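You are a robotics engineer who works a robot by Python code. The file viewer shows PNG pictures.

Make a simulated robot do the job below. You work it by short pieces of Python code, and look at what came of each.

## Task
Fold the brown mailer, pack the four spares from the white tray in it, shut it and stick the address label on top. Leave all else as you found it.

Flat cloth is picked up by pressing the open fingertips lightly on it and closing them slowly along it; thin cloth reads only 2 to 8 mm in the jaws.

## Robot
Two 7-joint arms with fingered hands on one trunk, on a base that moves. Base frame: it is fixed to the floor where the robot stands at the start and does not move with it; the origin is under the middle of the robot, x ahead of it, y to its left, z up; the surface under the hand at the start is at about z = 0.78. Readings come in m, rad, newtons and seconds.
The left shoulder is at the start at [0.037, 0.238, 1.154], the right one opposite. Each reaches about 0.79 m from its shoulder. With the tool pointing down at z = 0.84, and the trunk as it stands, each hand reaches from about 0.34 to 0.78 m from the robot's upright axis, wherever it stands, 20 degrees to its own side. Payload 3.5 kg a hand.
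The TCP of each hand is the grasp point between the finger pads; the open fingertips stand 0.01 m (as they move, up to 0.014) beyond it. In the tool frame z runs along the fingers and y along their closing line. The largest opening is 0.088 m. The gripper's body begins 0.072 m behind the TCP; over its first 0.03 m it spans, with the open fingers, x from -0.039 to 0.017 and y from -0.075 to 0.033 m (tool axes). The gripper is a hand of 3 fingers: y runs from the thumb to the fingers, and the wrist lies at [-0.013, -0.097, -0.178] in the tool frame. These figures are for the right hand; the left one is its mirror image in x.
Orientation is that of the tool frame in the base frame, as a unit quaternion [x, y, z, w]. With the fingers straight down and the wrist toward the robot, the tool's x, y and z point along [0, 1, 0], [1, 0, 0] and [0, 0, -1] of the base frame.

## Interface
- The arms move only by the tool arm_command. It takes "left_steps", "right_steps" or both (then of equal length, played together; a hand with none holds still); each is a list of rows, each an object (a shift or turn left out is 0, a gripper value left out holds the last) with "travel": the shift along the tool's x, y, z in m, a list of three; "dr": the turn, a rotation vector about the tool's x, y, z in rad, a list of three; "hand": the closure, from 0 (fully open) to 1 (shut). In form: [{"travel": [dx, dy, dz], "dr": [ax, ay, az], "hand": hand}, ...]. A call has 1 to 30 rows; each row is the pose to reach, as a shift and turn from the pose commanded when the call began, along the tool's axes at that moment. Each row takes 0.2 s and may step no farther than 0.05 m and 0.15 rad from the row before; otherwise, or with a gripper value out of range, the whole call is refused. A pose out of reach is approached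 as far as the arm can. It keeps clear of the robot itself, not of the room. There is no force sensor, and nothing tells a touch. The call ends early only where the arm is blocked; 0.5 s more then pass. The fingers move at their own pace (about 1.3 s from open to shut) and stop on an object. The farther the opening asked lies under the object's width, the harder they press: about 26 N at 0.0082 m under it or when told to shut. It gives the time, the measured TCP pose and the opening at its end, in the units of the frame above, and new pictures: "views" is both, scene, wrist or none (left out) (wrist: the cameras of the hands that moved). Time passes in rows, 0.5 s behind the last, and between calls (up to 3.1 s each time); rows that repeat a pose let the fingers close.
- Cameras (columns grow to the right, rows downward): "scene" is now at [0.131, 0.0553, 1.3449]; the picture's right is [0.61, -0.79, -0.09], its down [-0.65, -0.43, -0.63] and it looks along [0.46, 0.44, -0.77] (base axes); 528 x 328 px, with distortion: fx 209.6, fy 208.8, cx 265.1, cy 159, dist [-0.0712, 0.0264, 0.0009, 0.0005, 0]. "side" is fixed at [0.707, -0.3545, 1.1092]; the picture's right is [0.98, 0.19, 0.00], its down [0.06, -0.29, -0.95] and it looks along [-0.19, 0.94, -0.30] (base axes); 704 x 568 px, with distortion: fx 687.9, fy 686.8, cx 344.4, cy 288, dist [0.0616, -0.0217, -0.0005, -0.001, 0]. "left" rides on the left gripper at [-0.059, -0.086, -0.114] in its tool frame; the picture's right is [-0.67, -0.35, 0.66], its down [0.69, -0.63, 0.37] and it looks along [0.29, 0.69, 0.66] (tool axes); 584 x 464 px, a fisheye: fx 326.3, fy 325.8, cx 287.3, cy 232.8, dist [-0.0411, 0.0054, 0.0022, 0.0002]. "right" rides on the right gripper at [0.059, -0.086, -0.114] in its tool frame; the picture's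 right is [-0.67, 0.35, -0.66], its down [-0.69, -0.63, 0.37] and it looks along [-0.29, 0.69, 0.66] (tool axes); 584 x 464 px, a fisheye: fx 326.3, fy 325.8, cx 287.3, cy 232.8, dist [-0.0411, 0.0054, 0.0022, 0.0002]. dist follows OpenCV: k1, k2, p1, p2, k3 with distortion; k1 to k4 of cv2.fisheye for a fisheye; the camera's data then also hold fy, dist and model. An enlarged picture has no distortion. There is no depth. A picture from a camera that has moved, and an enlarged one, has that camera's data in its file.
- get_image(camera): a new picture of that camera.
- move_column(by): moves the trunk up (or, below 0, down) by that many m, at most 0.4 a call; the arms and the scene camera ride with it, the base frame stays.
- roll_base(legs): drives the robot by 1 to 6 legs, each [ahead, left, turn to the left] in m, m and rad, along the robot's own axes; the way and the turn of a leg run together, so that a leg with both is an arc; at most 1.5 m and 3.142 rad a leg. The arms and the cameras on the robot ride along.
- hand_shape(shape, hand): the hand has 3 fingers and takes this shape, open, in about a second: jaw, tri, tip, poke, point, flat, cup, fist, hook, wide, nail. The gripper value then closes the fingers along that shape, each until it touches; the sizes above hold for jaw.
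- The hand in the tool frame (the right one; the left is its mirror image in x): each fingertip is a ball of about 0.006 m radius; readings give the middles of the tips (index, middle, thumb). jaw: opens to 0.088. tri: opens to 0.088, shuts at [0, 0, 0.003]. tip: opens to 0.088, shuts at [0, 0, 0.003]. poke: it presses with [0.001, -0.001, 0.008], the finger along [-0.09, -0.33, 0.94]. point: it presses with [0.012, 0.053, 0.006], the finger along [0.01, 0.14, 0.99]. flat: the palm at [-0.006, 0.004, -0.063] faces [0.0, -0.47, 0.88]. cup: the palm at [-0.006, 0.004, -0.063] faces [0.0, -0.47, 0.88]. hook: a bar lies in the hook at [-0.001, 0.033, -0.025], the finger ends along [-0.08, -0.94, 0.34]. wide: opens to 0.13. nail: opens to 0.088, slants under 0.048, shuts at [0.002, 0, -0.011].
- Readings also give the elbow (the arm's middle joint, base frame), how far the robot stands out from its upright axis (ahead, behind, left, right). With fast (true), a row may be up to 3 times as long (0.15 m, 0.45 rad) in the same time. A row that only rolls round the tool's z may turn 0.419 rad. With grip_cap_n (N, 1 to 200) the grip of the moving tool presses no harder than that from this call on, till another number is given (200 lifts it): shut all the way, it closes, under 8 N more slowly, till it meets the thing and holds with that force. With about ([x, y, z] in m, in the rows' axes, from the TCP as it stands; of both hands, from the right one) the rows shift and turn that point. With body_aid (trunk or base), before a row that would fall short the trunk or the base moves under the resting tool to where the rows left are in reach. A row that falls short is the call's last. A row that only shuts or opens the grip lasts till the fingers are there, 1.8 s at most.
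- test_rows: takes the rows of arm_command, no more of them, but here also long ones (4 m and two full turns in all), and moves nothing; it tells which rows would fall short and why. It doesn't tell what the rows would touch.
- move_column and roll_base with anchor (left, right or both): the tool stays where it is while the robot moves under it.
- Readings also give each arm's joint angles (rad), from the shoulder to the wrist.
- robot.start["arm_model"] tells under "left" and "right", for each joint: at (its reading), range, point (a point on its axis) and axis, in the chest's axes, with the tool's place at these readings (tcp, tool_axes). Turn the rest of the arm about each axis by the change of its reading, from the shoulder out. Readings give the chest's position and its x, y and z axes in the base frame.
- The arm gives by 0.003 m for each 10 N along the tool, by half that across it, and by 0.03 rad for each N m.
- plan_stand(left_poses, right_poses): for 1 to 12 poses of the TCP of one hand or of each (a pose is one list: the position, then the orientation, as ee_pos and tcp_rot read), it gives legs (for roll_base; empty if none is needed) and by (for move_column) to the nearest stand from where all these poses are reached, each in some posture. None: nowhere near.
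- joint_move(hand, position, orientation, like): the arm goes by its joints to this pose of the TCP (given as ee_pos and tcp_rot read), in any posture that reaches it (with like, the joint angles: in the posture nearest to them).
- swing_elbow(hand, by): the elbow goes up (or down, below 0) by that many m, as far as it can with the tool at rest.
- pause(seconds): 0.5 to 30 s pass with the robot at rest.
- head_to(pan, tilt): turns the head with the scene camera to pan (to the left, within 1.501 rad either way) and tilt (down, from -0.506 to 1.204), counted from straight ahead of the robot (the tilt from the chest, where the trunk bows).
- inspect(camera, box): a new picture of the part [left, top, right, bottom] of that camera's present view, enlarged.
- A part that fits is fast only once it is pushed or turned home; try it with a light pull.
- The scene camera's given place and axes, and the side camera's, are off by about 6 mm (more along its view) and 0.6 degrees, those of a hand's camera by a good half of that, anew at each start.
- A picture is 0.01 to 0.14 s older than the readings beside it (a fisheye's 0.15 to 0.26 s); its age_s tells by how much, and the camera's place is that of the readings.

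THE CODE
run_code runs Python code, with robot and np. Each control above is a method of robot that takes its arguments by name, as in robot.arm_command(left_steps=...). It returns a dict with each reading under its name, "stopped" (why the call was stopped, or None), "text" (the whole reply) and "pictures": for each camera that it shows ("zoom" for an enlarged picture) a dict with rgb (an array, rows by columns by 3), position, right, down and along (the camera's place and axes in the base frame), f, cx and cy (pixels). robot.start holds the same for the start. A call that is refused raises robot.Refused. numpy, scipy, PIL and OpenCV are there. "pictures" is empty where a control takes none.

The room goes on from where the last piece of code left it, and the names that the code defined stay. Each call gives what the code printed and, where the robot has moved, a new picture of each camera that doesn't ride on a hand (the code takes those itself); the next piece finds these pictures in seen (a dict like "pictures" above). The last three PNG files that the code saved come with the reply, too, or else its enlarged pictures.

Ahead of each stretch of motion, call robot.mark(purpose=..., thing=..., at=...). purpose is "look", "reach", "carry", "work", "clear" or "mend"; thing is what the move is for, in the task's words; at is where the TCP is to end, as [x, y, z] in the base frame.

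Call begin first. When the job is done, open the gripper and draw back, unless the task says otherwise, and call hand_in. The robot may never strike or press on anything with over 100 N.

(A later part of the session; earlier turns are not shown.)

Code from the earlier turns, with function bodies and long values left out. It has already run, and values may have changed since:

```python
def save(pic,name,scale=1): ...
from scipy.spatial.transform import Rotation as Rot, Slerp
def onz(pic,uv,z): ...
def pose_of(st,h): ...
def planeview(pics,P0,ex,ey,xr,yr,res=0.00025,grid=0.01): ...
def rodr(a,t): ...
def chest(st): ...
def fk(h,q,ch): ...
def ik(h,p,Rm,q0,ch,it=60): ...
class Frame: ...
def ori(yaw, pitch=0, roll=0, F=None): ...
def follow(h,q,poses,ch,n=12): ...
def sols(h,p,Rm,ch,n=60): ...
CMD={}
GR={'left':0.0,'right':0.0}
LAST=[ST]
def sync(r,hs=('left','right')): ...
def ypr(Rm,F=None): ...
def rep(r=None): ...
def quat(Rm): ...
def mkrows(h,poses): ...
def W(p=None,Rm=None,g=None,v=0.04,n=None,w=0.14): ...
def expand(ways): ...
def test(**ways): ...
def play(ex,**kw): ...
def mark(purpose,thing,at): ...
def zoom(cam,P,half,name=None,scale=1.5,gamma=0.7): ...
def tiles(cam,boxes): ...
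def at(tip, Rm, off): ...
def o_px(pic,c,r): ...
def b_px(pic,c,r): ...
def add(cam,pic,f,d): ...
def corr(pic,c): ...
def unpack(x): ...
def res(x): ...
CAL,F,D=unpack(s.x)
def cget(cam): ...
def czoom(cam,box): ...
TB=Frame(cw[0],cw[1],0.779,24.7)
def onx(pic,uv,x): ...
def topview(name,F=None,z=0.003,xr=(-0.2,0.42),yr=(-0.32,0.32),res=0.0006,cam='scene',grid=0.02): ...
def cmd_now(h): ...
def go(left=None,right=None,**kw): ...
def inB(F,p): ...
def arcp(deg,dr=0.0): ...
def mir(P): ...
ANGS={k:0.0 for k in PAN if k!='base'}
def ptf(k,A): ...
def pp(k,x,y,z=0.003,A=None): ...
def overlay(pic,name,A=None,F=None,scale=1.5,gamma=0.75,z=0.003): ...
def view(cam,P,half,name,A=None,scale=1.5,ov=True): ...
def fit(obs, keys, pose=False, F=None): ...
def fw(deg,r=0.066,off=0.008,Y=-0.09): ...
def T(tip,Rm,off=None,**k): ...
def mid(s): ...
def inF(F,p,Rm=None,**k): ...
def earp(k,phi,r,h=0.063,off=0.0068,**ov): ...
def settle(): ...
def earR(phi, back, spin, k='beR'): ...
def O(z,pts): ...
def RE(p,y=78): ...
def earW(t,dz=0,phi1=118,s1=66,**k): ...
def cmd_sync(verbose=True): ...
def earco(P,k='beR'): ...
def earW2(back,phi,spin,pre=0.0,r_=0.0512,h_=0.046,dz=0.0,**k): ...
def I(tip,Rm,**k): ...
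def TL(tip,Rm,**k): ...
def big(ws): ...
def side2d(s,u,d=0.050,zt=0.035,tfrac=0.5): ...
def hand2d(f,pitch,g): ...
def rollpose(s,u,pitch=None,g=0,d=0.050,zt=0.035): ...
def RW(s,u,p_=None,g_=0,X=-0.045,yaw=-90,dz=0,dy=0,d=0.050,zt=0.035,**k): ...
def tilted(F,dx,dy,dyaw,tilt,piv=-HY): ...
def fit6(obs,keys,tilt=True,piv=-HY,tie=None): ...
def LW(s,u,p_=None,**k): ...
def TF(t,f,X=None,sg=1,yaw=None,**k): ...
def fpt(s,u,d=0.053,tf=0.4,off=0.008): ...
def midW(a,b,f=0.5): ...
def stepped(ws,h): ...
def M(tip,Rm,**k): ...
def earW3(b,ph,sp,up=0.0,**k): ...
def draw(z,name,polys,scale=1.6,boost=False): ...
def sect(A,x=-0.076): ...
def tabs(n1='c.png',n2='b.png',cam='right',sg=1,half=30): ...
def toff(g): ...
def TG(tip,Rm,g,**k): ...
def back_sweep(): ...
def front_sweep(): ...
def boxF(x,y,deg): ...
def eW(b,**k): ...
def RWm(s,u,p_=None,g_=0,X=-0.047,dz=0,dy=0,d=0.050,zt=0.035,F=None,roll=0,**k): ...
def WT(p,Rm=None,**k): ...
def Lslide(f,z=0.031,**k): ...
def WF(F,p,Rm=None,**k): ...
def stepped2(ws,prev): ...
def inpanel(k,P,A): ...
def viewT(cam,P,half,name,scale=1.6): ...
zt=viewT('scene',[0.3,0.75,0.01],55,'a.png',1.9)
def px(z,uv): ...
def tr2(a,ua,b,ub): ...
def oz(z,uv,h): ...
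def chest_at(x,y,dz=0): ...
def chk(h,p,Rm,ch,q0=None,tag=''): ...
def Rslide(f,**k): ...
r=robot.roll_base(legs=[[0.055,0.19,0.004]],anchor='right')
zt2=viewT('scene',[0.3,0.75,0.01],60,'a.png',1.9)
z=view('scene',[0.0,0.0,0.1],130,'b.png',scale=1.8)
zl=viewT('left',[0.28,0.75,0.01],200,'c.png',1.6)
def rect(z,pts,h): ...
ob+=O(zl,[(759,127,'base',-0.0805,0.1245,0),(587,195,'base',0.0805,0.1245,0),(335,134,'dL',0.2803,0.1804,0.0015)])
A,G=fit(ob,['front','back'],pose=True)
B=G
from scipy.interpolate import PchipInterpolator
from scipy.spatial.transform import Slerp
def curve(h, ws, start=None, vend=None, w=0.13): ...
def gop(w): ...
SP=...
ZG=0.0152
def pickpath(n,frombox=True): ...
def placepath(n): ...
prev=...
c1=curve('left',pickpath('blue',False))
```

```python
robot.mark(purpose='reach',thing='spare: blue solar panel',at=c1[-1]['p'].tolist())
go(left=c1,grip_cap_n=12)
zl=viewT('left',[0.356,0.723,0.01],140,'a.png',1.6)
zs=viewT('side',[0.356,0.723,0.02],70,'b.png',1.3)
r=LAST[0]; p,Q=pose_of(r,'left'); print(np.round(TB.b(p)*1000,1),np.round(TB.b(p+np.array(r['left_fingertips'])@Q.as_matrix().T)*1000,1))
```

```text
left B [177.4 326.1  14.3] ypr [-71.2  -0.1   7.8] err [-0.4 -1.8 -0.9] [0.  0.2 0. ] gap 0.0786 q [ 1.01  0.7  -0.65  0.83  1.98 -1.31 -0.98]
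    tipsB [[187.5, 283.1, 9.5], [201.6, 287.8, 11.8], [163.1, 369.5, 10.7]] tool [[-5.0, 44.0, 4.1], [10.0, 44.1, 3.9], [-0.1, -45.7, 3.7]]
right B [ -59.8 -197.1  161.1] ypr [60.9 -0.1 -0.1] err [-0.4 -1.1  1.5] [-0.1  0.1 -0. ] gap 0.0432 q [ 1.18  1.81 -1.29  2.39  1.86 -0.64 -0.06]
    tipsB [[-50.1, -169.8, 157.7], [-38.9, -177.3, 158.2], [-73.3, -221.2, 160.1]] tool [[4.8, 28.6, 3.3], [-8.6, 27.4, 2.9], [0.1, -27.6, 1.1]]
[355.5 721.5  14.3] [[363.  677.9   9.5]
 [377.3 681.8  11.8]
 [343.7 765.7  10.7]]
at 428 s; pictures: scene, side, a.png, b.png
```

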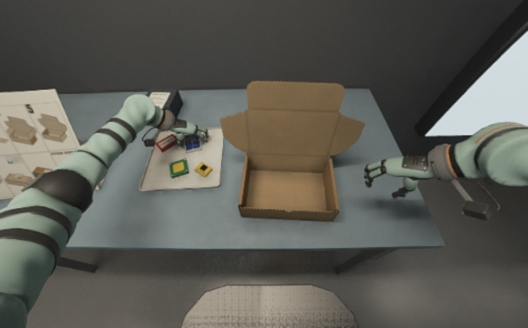

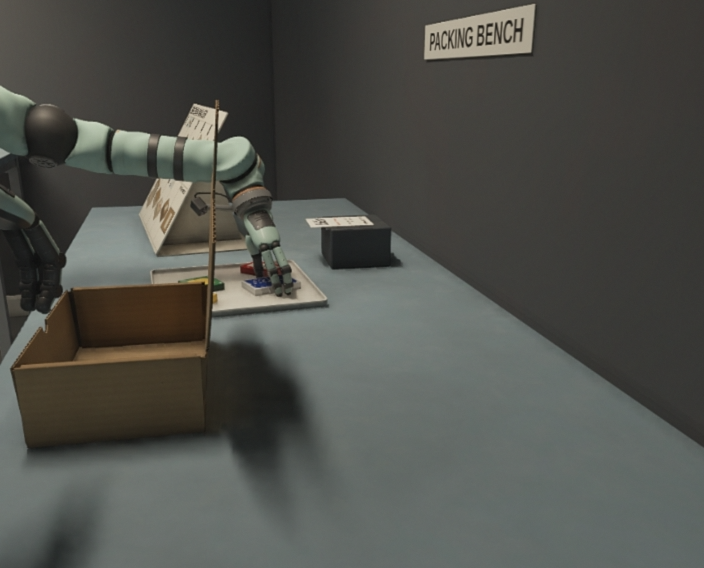

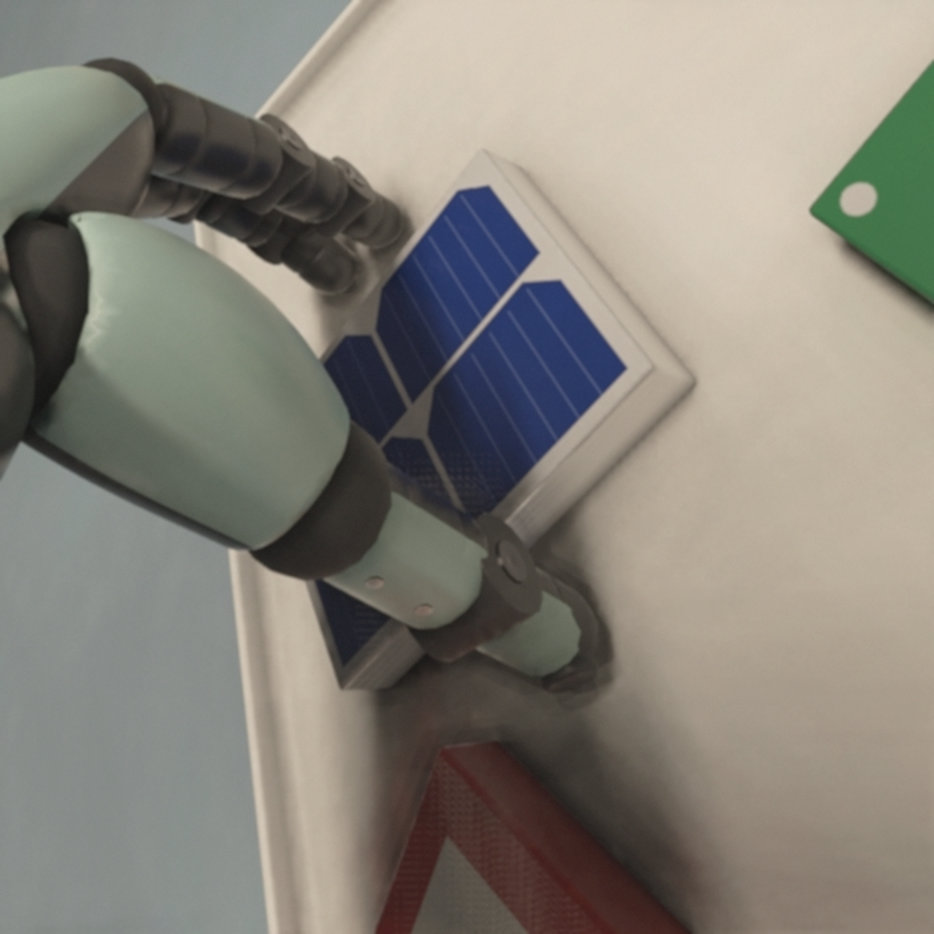

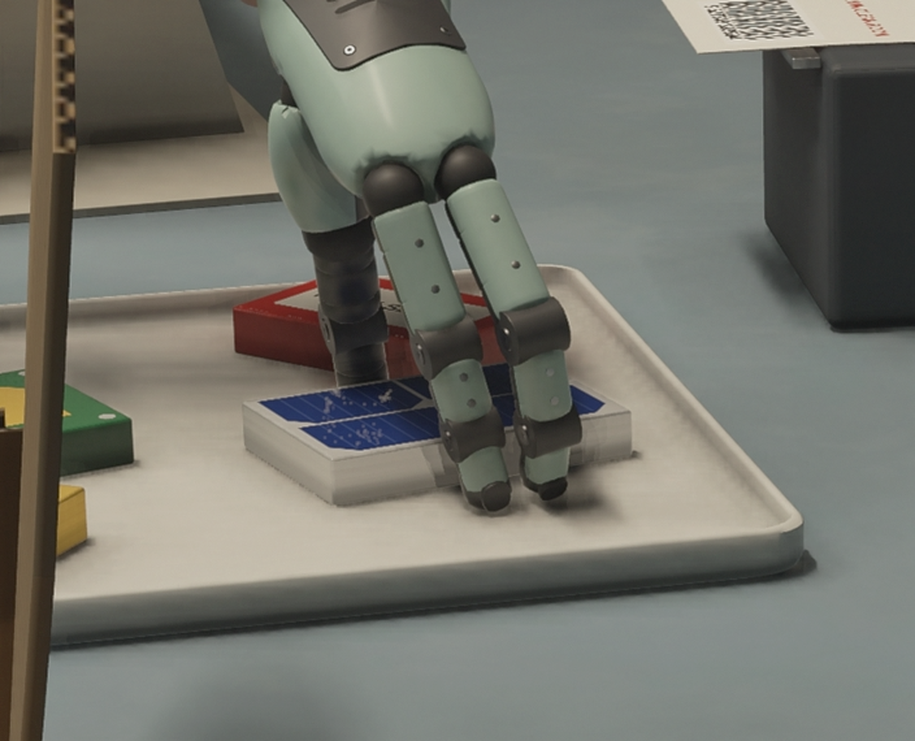

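```python
def grip_carry(n):
    s=SP[n]
    r=go(left=[W(g=1.0,n=1)],grip_cap_n=12)
    gap=r['left_finger_gap']
    if abs(gap-s['w'])>0.008: print('unexpected gap',gap); return False
    c=curve('left',placepath(n))
    robot.mark(purpose='carry',thing='spare: '+NM[n],at=c[-1]['p'].tolist())
    r=go(left=c); return r
NM=dict(blue='blue solar panel',yellow='yellow sun sensor',green='green board',red='red box of port seals')
grip_carry('blue')
zl=view('left',[0.027,-0.047,0.01],170,'a.png',scale=1.6)
z=view('scene',[0.0,0.0,0.05],80,'b.png',scale=1.8)
```

```text
left B [177.  325.9  15.5] ypr [-71.2   0.3   7.8] err [-0.8 -2.1  0.3] [-0.3  0.1 -0. ] gap 0.0571 q [ 1.01  0.7  -0.65  0.82  1.98 -1.31 -0.99]
    tipsB [[183.4, 294.9, 12.2], [195.7, 300.4, 13.7], [165.5, 361.9, 13.1]] tool [[-4.4, 31.3, 2.9], [9.1, 30.1, 3.2], [0.4, -37.8, 2.3]]
right B [ -59.6 -197.1  160.3] ypr [60.9 -0.1 -0.1] err [-0.2 -1.1  0.7] [-0.1  0.1 -0. ] gap 0.0432 q [ 1.18  1.81 -1.29  2.39  1.86 -0.64 -0.06]
    tipsB [[-49.9, -169.8, 156.9], [-38.7, -177.3, 157.4], [-73.0, -221.2, 159.3]] tool [[4.8, 28.6, 3.3], [-8.6, 27.4, 2.9], [0.1, -27.6, 1.1]]
left B [ 27.2 -49.7  22.9] ypr [-89.8   0.7   8.1] err [ 0.2 -2.7  8.4] [-0.7 -0.2  0.1] gap 0.0462 q [ 1.08  0.29 -1.04  1.41  1.44 -1.13 -0.24]
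    tipsB [[23.5, -72.0, 20.5], [36.4, -74.7, 21.9], [26.3, -14.4, 20.2]] tool [[-4.0, 22.3, 2.1], [8.9, 25.0, 2.6], [-1.1, -35.3, 2.1]]
right B [ -60.9 -197.8  159.5] ypr [60.9 -0.1 -0.1] err [-1.6 -1.8 -0.1] [-0.1  0.1 -0. ] gap 0.0432 q [ 1.18  1.8  -1.29  2.38  1.86 -0.64 -0.06]
    tipsB [[-51.2, -170.5, 156.1], [-40.1, -178.1, 156.6], [-74.4, -221.9, 158.5]] tool [[4.8, 28.6, 3.3], [-8.6, 27.4, 2.9], [0.1, -27.6, 1.1]]
at 435 s; pictures: scene, side, a.png, b.png
```

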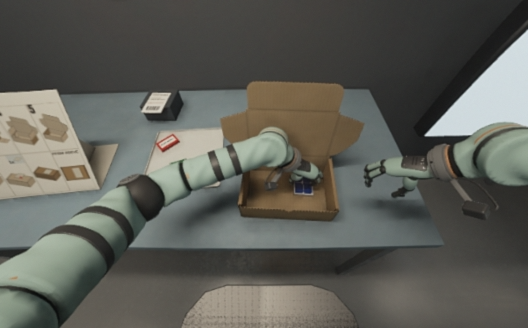

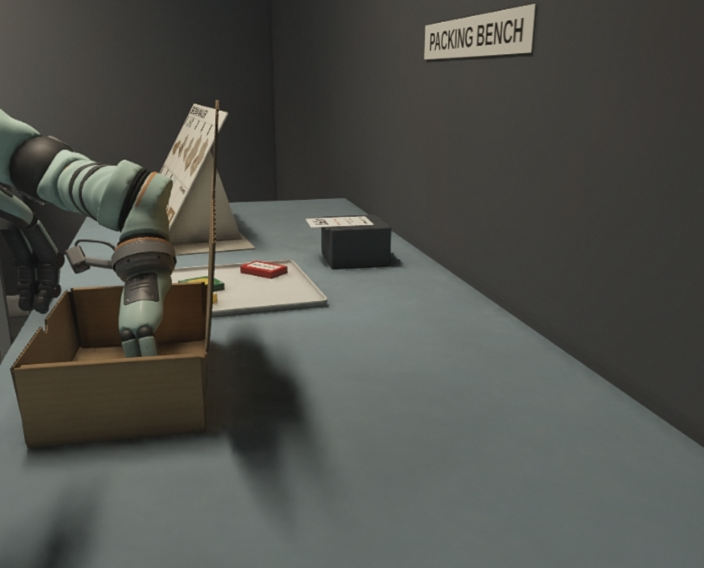

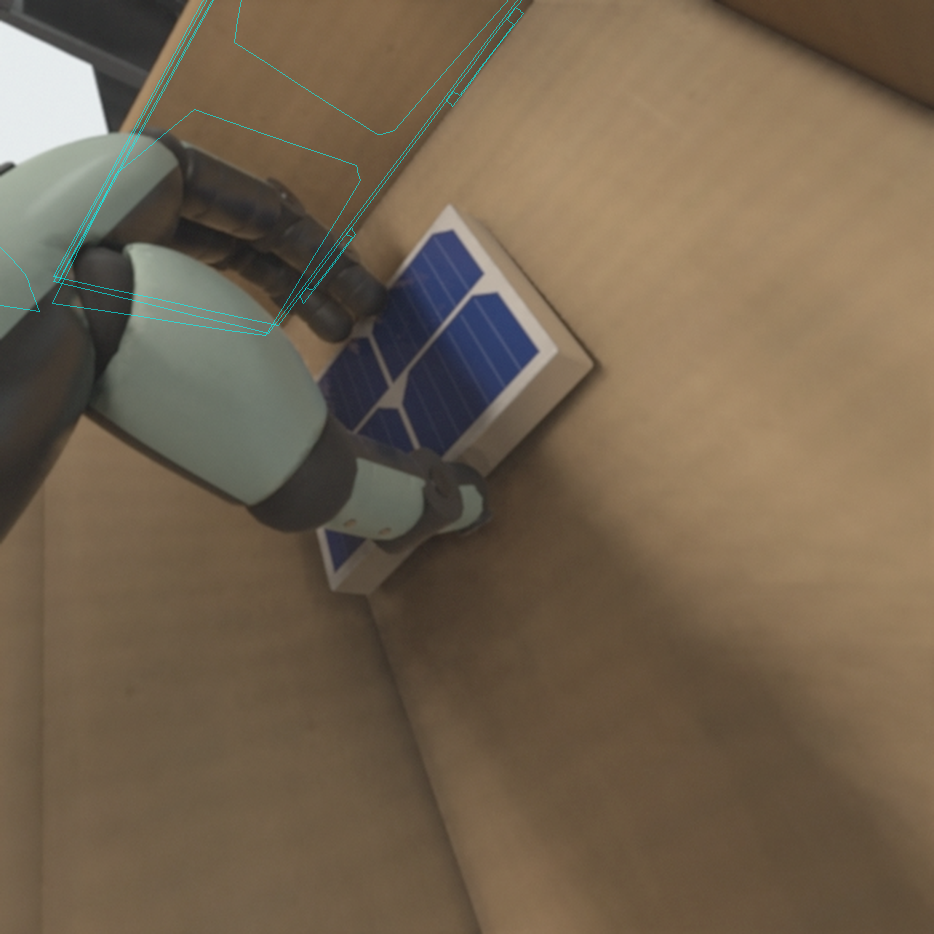

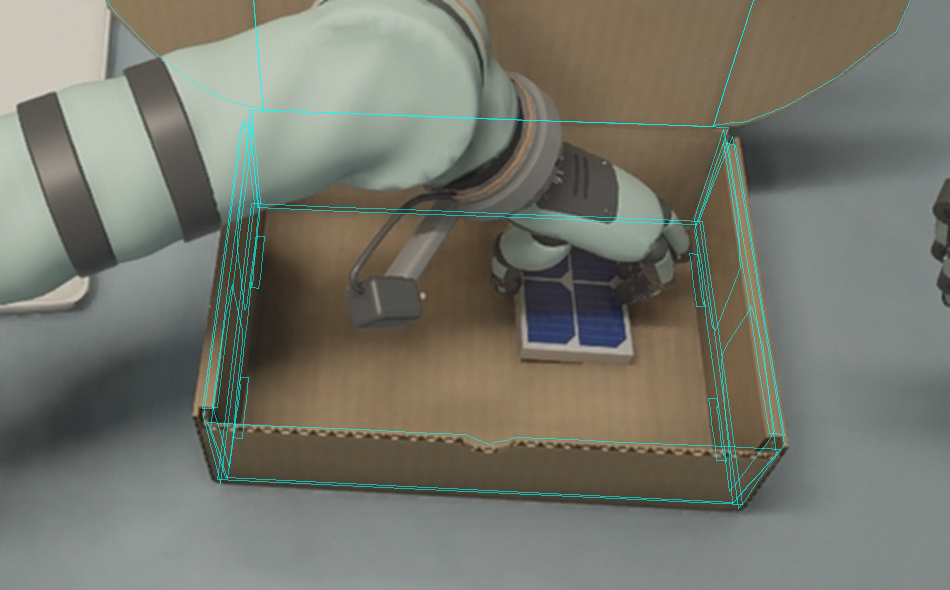

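```python
ZG=0.0122
p=B.b(CMD['left'][0])
rel=[W([p[0],p[1],0.027],g=gop(0.062),n=1)]
st=dict(p=rel[0]['p'],R=CMD['left'][1],g=rel[0]['g'])
c=curve('left',pickpath('yellow',[p[0],p[1],0.027]),start=st)
robot.mark(purpose='reach',thing='spare: '+NM['yellow'],at=c[-1]['p'].tolist())
go(left=rel+c)
zl=viewT('left',[0.2405,0.665,0.01],140,'a.png',1.6)
z=view('scene',[0.0,0.1,0.05],110,'b.png',scale=1.8,ov=False)
r=LAST[0]; p,Q=pose_of(r,'left'); print(np.round(TB.b(p)*1000,1),np.round(TB.b(p+np.array(r['left_fingertips'])@Q.as_matrix().T)*1000,1))
```

```text
left B [ 66.  262.1  14.9] ypr [-30.6   0.2  -0.1] err [ 0.1 -0.9  2.7] [-0.2 -0.2 -0.4] gap 0.0574 q [ 0.7   0.96 -0.79  1.78  1.17 -1.02  0.56]
    tipsB [[94.0, 239.9, 12.0], [100.7, 251.6, 11.6], [35.3, 280.5, 13.4]] tool [[-4.9, 35.4, 3.1], [8.6, 35.2, 3.4], [0.1, -35.8, 1.3]]
right B [ -59.2 -197.1  160.1] ypr [60.9 -0.1 -0.1] err [ 0.1 -1.1  0.5] [-0.1  0.1 -0. ] gap 0.0432 q [ 1.18  1.81 -1.29  2.38  1.87 -0.64 -0.06]
    tipsB [[-49.5, -169.8, 156.7], [-38.4, -177.3, 157.2], [-72.7, -221.2, 159.1]] tool [[4.8, 28.6, 3.3], [-8.6, 27.4, 2.9], [0.1, -27.6, 1.1]]
[240.6 664.1  14.9] [[267.2 640.2  12. ]
 [274.6 651.5  11.6]
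 [210.9 684.1  13.4]]
at 438 s; pictures: scene, side, a.png, b.png
```

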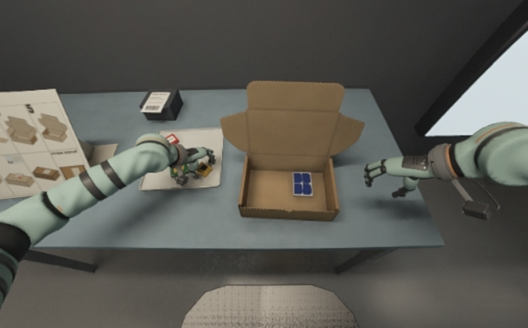

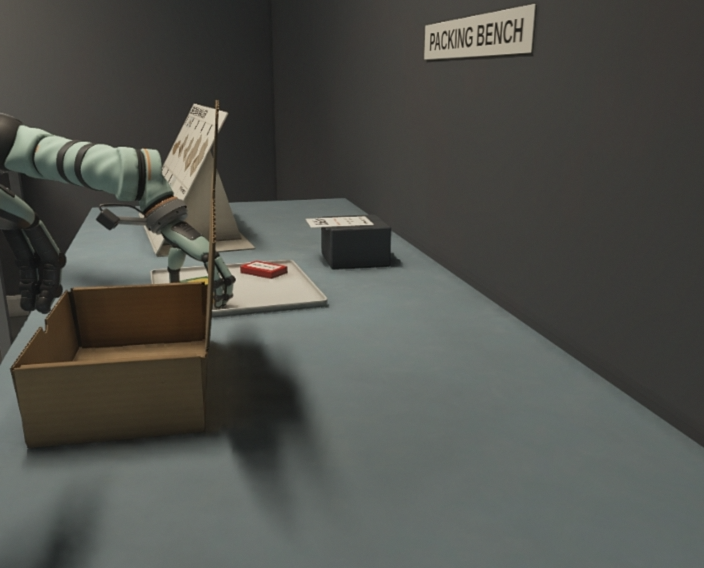

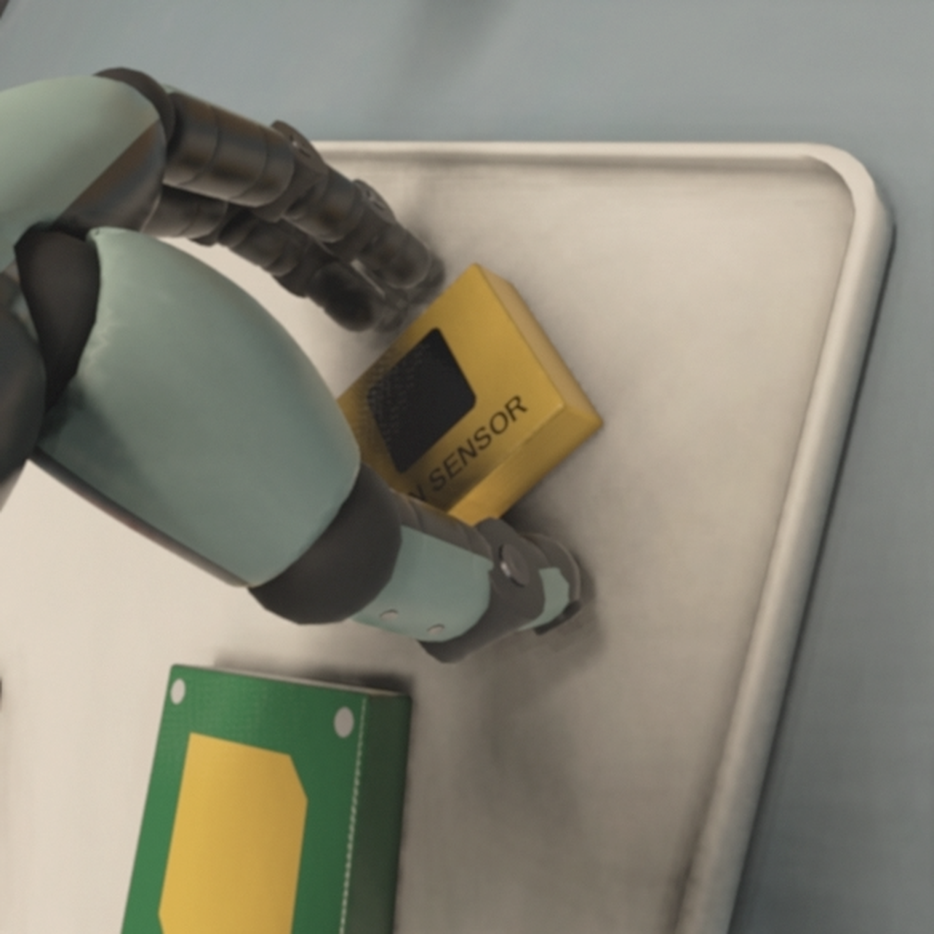

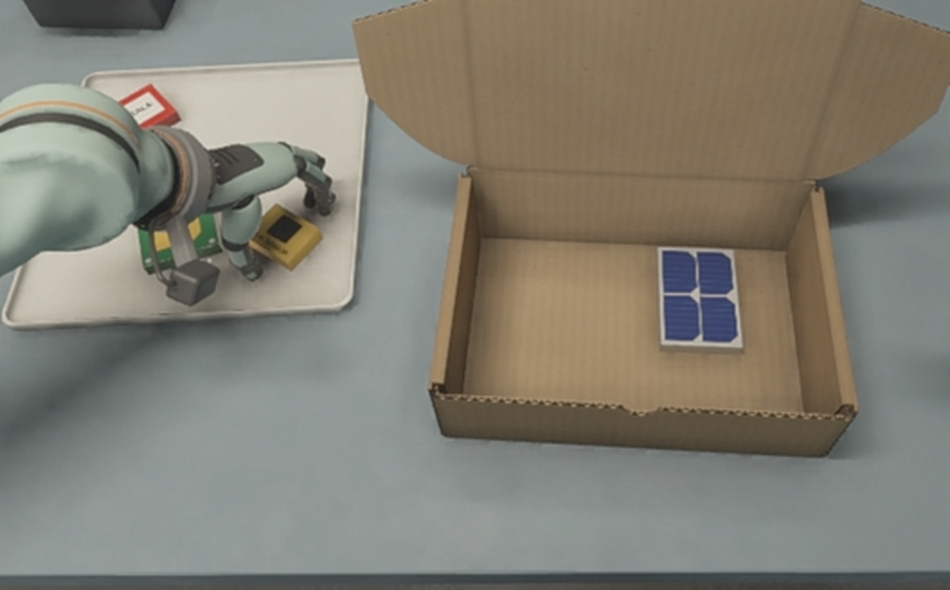

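```python
r=go(left=[W(g=1.0,n=1)],grip_cap_n=12)
def handzoom(name=None,half=75):
    z=corr(zoom('left',pose_of(LAST[0],'left')[0],half),CAL['left']); z['scale']=1
    return z
h0=handzoom()
robot.mark(purpose='carry',thing='spare: '+NM['yellow'],at=B.w([*SP['yellow']['to'],0.014]).tolist())
r=go(left=[WT([0.2405,0.665,0.036],v=0.012)])
h1=handzoom()
r=LAST[0]; p,Q=pose_of(r,'left'); print(np.round(TB.b(p)*1000,1),np.round(TB.b(p+np.array(r['left_fingertips'])@Q.as_matrix().T)*1000,1))
save({'rgb':np.hstack([h0['rgb'],h1['rgb']])},'a.png',1.0)
zs=viewT('side',[0.24,0.665,0.03],60,'b.png',1.3)
```

```text
left B [ 65.9 262.   14.8] ypr [-30.5   0.2  -0.1] err [-0.  -1.1  2.6] [-0.2 -0.2 -0.3] gap 0.0467 q [ 0.7   0.96 -0.79  1.78  1.17 -1.02  0.56]
    tipsB [[86.8, 243.7, 11.6], [96.2, 254.9, 12.2], [37.9, 278.8, 12.8]] tool [[-5.1, 27.3, 3.3], [9.3, 29.7, 2.7], [0.3, -32.6, 1.9]]
right B [ -59.3 -197.3  159.9] ypr [60.9 -0.1 -0.1] err [ 0.  -1.3  0.3] [-0.1  0.1 -0. ] gap 0.0432 q [ 1.18  1.81 -1.29  2.38  1.87 -0.64 -0.06]
    tipsB [[-49.6, -170.0, 156.5], [-38.5, -177.5, 157.0], [-72.8, -221.4, 158.9]] tool [[4.8, 28.6, 3.3], [-8.6, 27.4, 2.9], [0.1, -27.6, 1.1]]
left B [ 65.3 262.7  35.2] ypr [-30.1  -0.1  -0.1] err [-0.6 -0.4 -0.8] [-0.   0.1  0. ] gap 0.0051 q [ 0.73  1.   -0.78  1.83  1.21 -1.07  0.6 ]
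    tipsB [[65.6, 257.0, 32.2], [77.9, 265.9, 32.6], [54.6, 269.4, 32.1]] tool [[-4.7, 3.1, 3.0], [9.1, 9.3, 2.6], [0.5, -12.6, 3.1]]
right B [ -58.9 -197.1  159.9] ypr [60.9 -0.1 -0.1] err [ 0.4 -1.1  0.3] [-0.1  0.1 -0. ] gap 0.0432 q [ 1.18  1.81 -1.29  2.38  1.87 -0.64 -0.06]
    tipsB [[-49.2, -169.8, 156.5], [-38.1, -177.3, 157.0], [-72.4, -221.2, 158.9]] tool [[4.8, 28.6, 3.3], [-8.6, 27.4, 2.9], [0.1, -27.6, 1.1]]
[239.8 664.6  35.2] [[239.8 659.   32.2]
 [252.6 667.1  32.6]
 [229.6 672.   32.1]]
at 441 s; pictures: scene, side, a.png, b.png
```

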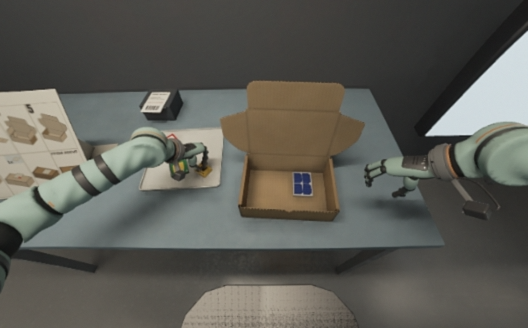

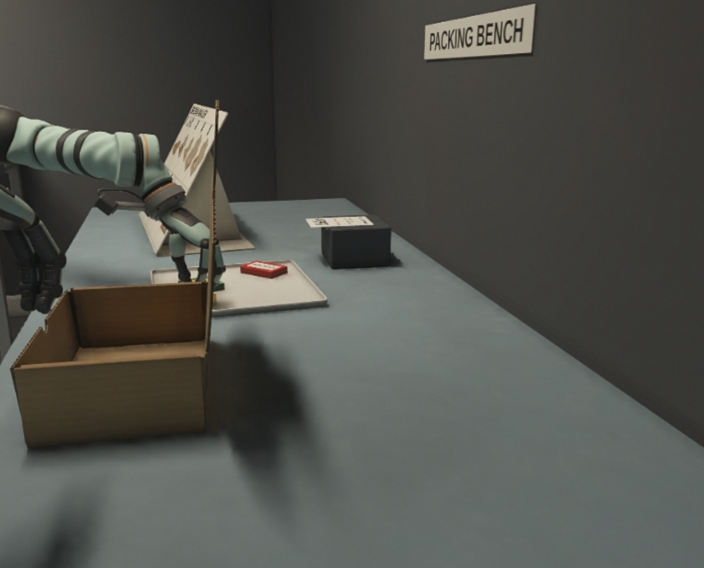

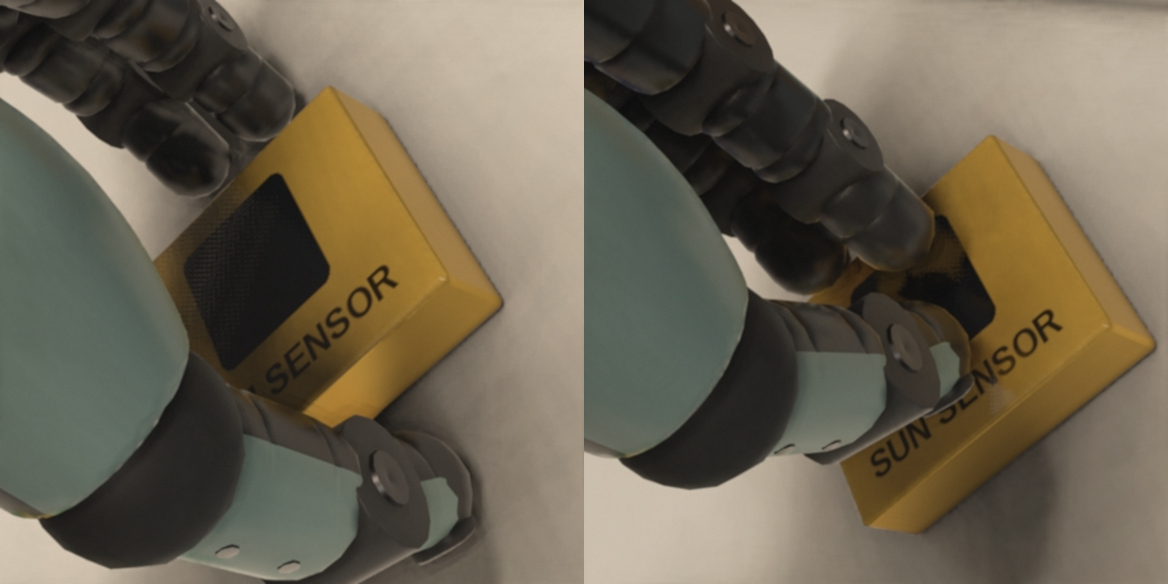

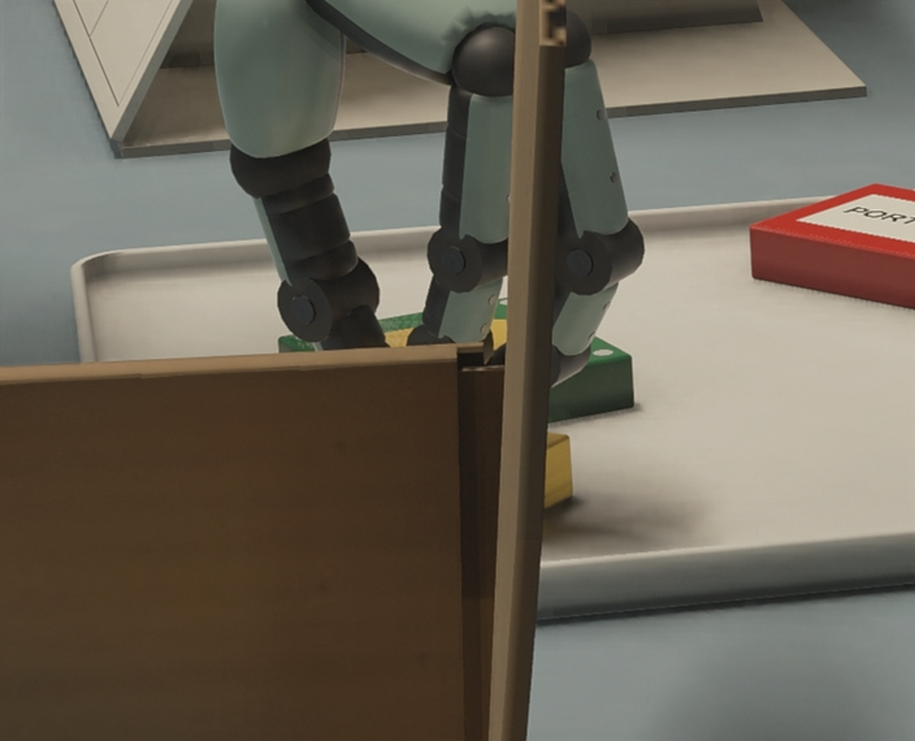

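```python
ZG=0.0158
robot.mark(purpose='mend',thing='spare: '+NM['yellow'],at=TB.w([0.2405,0.665,ZG]).tolist())
r=go(left=[W(g=gop(0.052),n=1),WT([0.2405,0.665,ZG],v=0.008),W(n=1),W(g=1.0,n=1)],grip_cap_n=15)
h0=handzoom()
save(h0,'a.png',1.3)
r=LAST[0]; p,Q=pose_of(r,'left'); print(np.round(TB.b(p)*1000,1),np.round(TB.b(p+np.array(r['left_fingertips'])@Q.as_matrix().T)*1000,1))
```

```text
left B [ 65.3 262.8  15.8] ypr [-30.1  -0.1  -0.1] err [-0.6 -0.2 -0. ] [-0.   0.1  0. ] gap 0.0304 q [ 0.7   0.97 -0.79  1.79  1.17 -1.03  0.57]
    tipsB [[81.2, 249.2, 13.1], [88.0, 262.2, 12.9], [45.4, 273.6, 13.8]] tool [[-3.8, 20.6, 2.7], [10.8, 19.9, 2.9], [-0.7, -22.6, 2.0]]
right B [ -58.9 -197.1  159.9] ypr [60.9 -0.1 -0.1] err [ 0.4 -1.1  0.3] [-0.1  0.1 -0. ] gap 0.0432 q [ 1.18  1.81 -1.29  2.38  1.87 -0.64 -0.06]
    tipsB [[-49.2, -169.8, 156.5], [-38.1, -177.3, 157.0], [-72.4, -221.2, 158.9]] tool [[4.8, 28.6, 3.3], [-8.6, 27.4, 2.9], [0.1, -27.6, 1.1]]
[239.9 664.8  15.8] [[255.  650.3  13.1]
 [262.5 662.9  12.9]
 [220.7 676.7  13.8]]
at 444 s; pictures: scene, side, a.png
```

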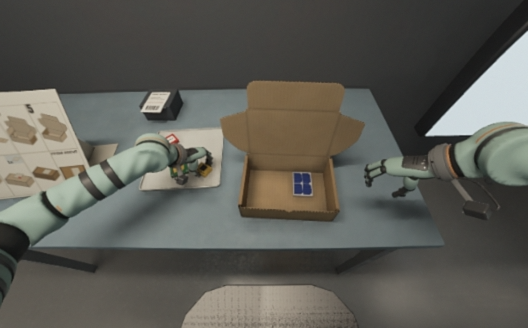

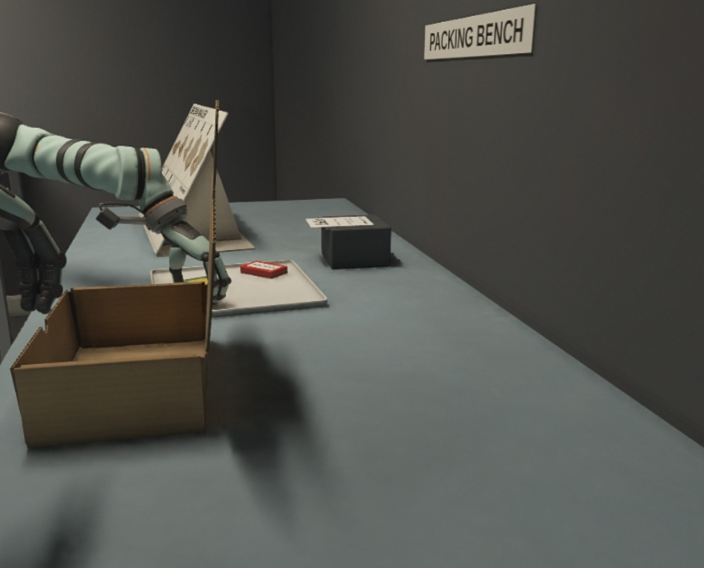

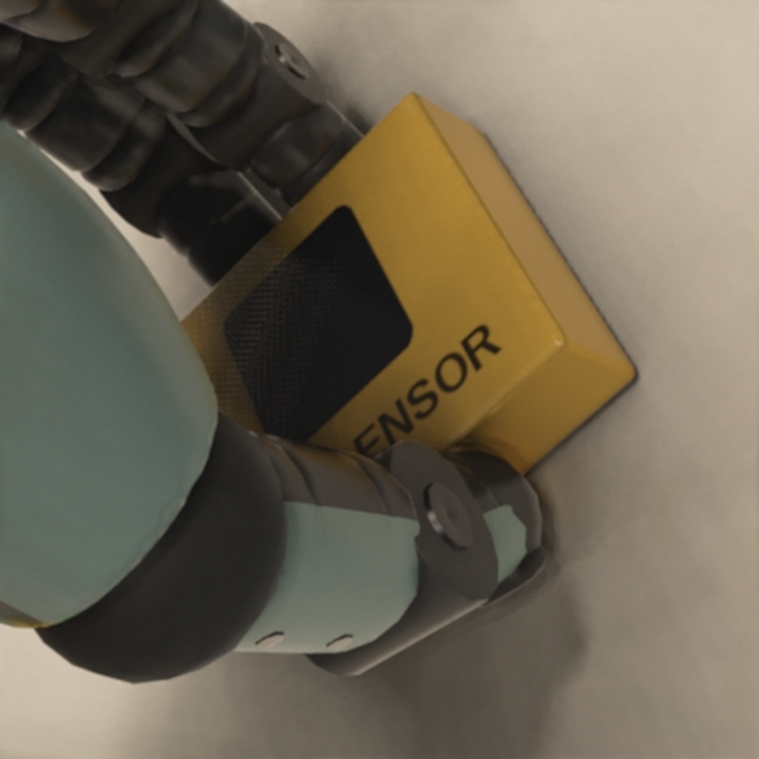

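```python
robot.mark(purpose='carry',thing='spare: '+NM['yellow'],at=B.w([*SP['yellow']['to'],0.015]).tolist())
r=go(left=[WT([0.2405,0.665,0.036],v=0.011)])
h1=handzoom()
save({'rgb':np.hstack([h0['rgb'],h1['rgb']])},'a.png',1.0)
```

```text
left B [ 66.5 262.1  36. ] ypr [-30.1  -0.1  -0.1] err [ 0.6 -1.  -0. ] [-0.   0.1  0. ] gap 0.0286 q [ 0.73  1.   -0.78  1.83  1.21 -1.08  0.6 ]
    tipsB [[80.5, 247.7, 32.5], [89.2, 261.4, 33.1], [46.0, 274.0, 34.6]] tool [[-5.4, 19.3, 3.5], [10.8, 19.9, 2.9], [0.0, -23.7, 1.4]]
right B [ -58.9 -197.1  159.9] ypr [60.9 -0.1 -0.1] err [ 0.4 -1.1  0.3] [-0.1  0.1 -0. ] gap 0.0432 q [ 1.18  1.81 -1.29  2.38  1.87 -0.64 -0.06]
    tipsB [[-49.2, -169.8, 156.5], [-38.1, -177.3, 157.0], [-72.4, -221.2, 158.9]] tool [[4.8, 28.6, 3.3], [-8.6, 27.4, 2.9], [0.1, -27.6, 1.1]]
at 445 s; pictures: scene, side, a.png
```

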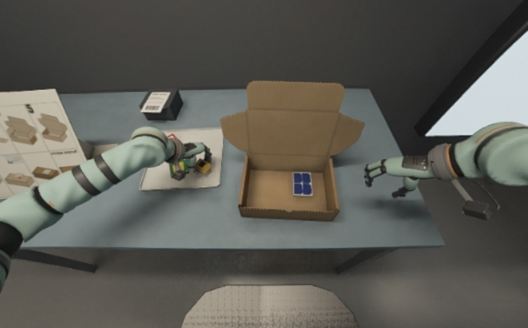

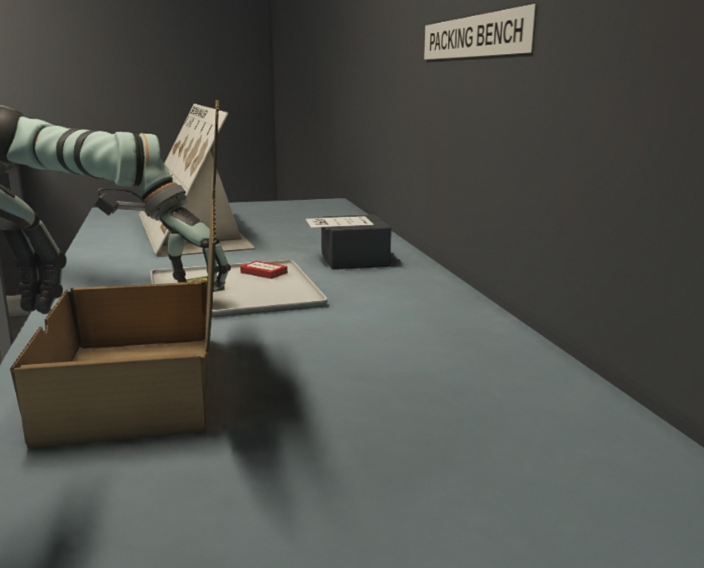

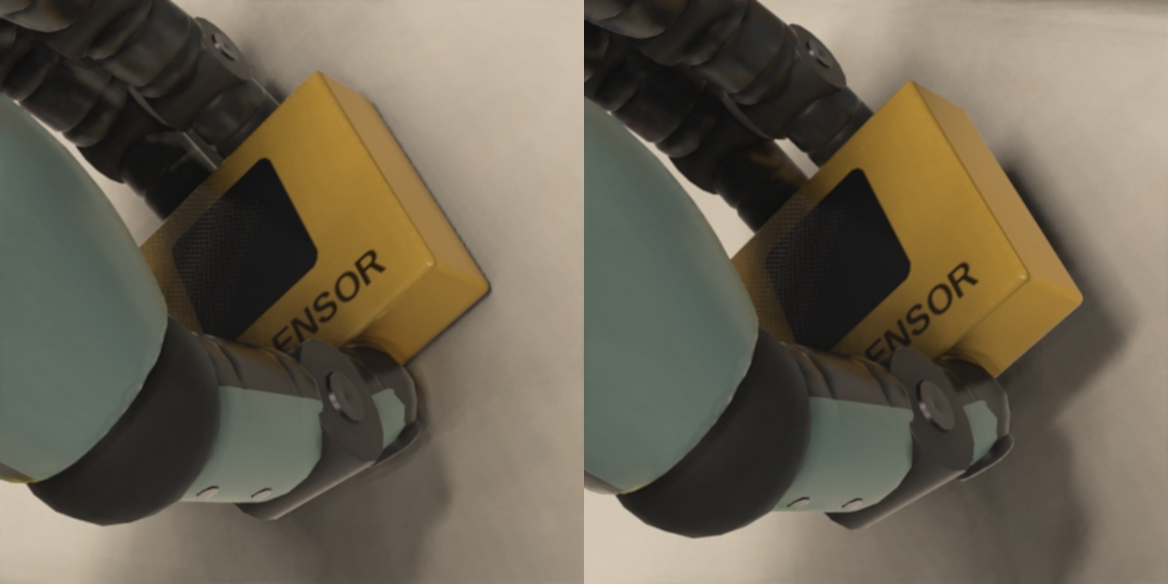

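```python
Pb=np.array([B.b(onz(z,px(z,uv),TB.o[2]+0.014)) for uv in [(659,247),(735,250),(743,347),(661,345)]]); print(np.round(Pb*1000,1))
xf=Pb[:,0].min(); SP['yellow']['to']=(float(np.clip(xf-0.0285,-0.043,-0.036)),-0.045); print(SP['yellow']['to'])
c=curve('left',placepath('yellow')[1:]); print(len(c))
r=go(left=c)
zl=view('left',[-0.04,-0.045,0.01],170,'a.png',scale=1.6,ov=False)
z=view('scene',[0.0,0.0,0.05],80,'b.png',scale=1.8,ov=False)
```

```text
[[ 67.8 -18.8  14. ]
 [ 67.8 -74.7  14. ]
 [-11.2 -74.2  14. ]
 [-12.4 -18.1  14. ]]
(-0.040892627600834695, -0.045)
16
left B [-42.1 -46.4  14.4] ypr [-90.1   0.   -0.4] err [-1.2 -1.4 -0.7] [-0.   0.4 -0.1] gap 0.0285 q [ 1.03  0.34 -1.11  1.6   1.48 -1.19 -0.04]
    tipsB [[-46.4, -65.3, 11.1], [-31.3, -66.3, 11.4], [-42.1, -22.7, 13.0]] tool [[-4.3, 18.9, 3.3], [10.8, 19.9, 2.9], [0.0, -23.7, 1.4]]
right B [ -59.5 -198.2  160.3] ypr [60.9 -0.1 -0.1] err [-0.1 -2.2  0.7] [-0.1  0.1 -0. ] gap 0.0432 q [ 1.18  1.81 -1.29  2.39  1.86 -0.64 -0.06]
    tipsB [[-49.8, -170.9, 156.9], [-38.6, -178.4, 157.4], [-72.9, -222.3, 159.3]] tool [[4.8, 28.6, 3.3], [-8.6, 27.4, 2.9], [0.1, -27.6, 1.1]]
rebased left [-0.9 -0.5 -0.4] 0.16 resid 0.9
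at 449 s; pictures: scene, side, a.png, b.png
```

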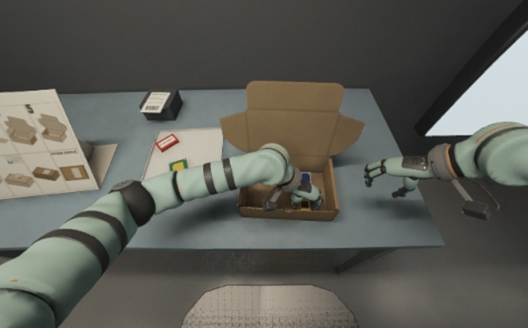

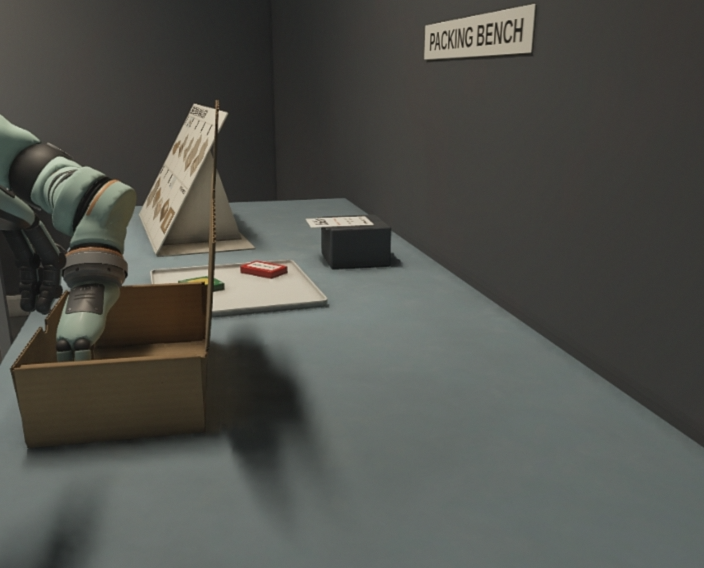

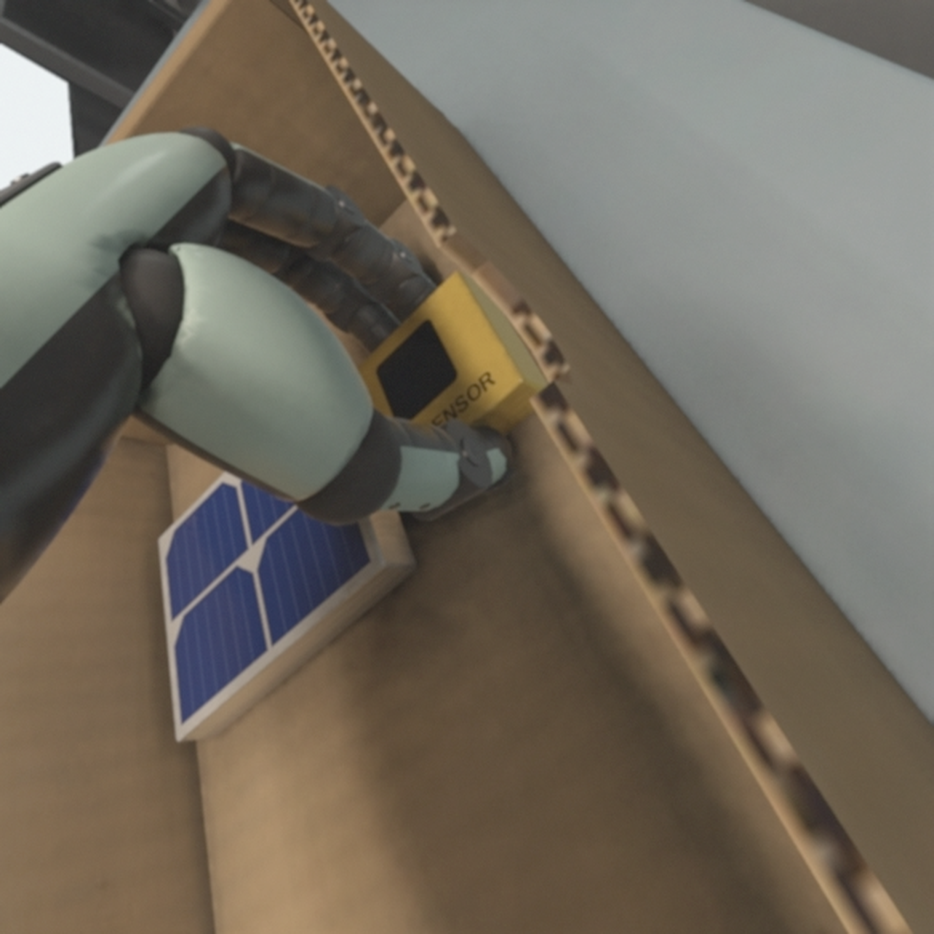

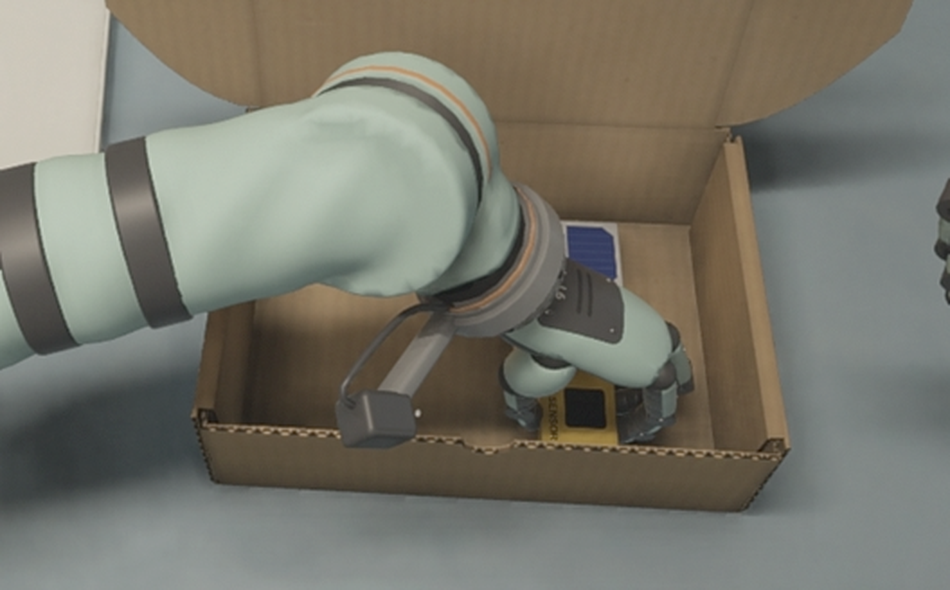

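```python
SP['green'].update(roll=0,to=(0.027,0.04),op=0.074); ZG=0.0153
p=B.b(CMD['left'][0])
rel=[W([p[0]+0.002,p[1],p[2]+0.0005],n=1),W(g=gop(0.05),n=1)]
st=dict(p=rel[0]['p'],R=CMD['left'][1],g=rel[1]['g'])
c=curve('left',pickpath('green',[p[0]+0.002,p[1],p[2]]),start=st)
robot.mark(purpose='reach',thing='spare: '+NM['green'],at=c[-1]['p'].tolist())
r=go(left=rel+c+[W(n=1),W(g=1.0,n=1)],grip_cap_n=12)
h0=handzoom(half=95)
r=LAST[0]; p,Q=pose_of(r,'left'); print(np.round(TB.b(p)*1000,1),np.round(TB.b(p+np.array(r['left_fingertips'])@Q.as_matrix().T)*1000,1))
if 0.047<r['left_finger_gap']<0.0575:
    robot.mark(purpose='carry',thing='spare: '+NM['green'],at=B.w([*SP['green']['to'],0.015]).tolist())
    r=go(left=[WT([*SP['green']['c'],0.036],v=0.011)])
h1=handzoom(half=95)
save({'rgb':np.hstack([h0['rgb'],h1['rgb']])},'a.png',1.0)
z=view('scene',[0.0,0.1,0.05],110,'b.png',scale=1.8,ov=False)
```

```text
left B [ 68.9 345.   17.5] ypr [-66.4  -0.   -0.1] err [1.7 1.1 2.2] [-0.   0.1 -0.2] gap 0.0546 q [ 0.73  1.   -0.66  1.4   2.03 -1.24 -0.65]
    tipsB [[76.5, 314.2, 14.2], [90.7, 320.8, 14.4], [54.5, 379.2, 14.7]] tool [[-5.4, 31.2, 3.3], [10.2, 30.9, 3.1], [0.5, -37.1, 2.8]]
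right B [ -58.7 -197.2  160.5] ypr [60.9 -0.1 -0.1] err [ 0.6 -1.2  0.9] [-0.1  0.1 -0. ] gap 0.0432 q [ 1.18  1.81 -1.29  2.38  1.86 -0.64 -0.06]
    tipsB [[-49.0, -169.9, 157.1], [-37.9, -177.4, 157.6], [-72.2, -221.3, 159.5]] tool [[4.8, 28.6, 3.3], [-8.6, 27.4, 2.9], [0.1, -27.6, 1.1]]
[248.3 746.6  17.5] [[254.  715.5  14.2]
 [268.6 721.2  14.4]
 [235.8 781.6  14.7]]
left B [ 67.1 346.3  38. ] ypr [-66.4  -0.   -0.1] err [-0.2  2.4  2. ] [-0.   0.1 -0.2] gap 0.0511 q [ 0.74  1.04 -0.65  1.45  2.05 -1.26 -0.61]
    tipsB [[75.4, 317.3, 35.3], [87.8, 322.1, 33.4], [53.7, 377.0, 36.3]] tool [[-4.0, 29.9, 2.7], [9.3, 30.4, 4.6], [0.1, -33.5, 1.7]]
right B [ -58.8 -197.1  160.6] ypr [60.9 -0.1 -0.1] err [ 0.5 -1.1  1. ] [-0.1  0.1 -0. ] gap 0.0432 q [ 1.18  1.81 -1.29  2.38  1.86 -0.64 -0.06]
    tipsB [[-49.1, -169.8, 157.2], [-38.0, -177.4, 157.7], [-72.3, -221.2, 159.6]] tool [[4.8, 28.6, 3.3], [-8.6, 27.4, 2.9], [0.1, -27.6, 1.1]]
at 456 s; pictures: scene, side, a.png, b.png
```

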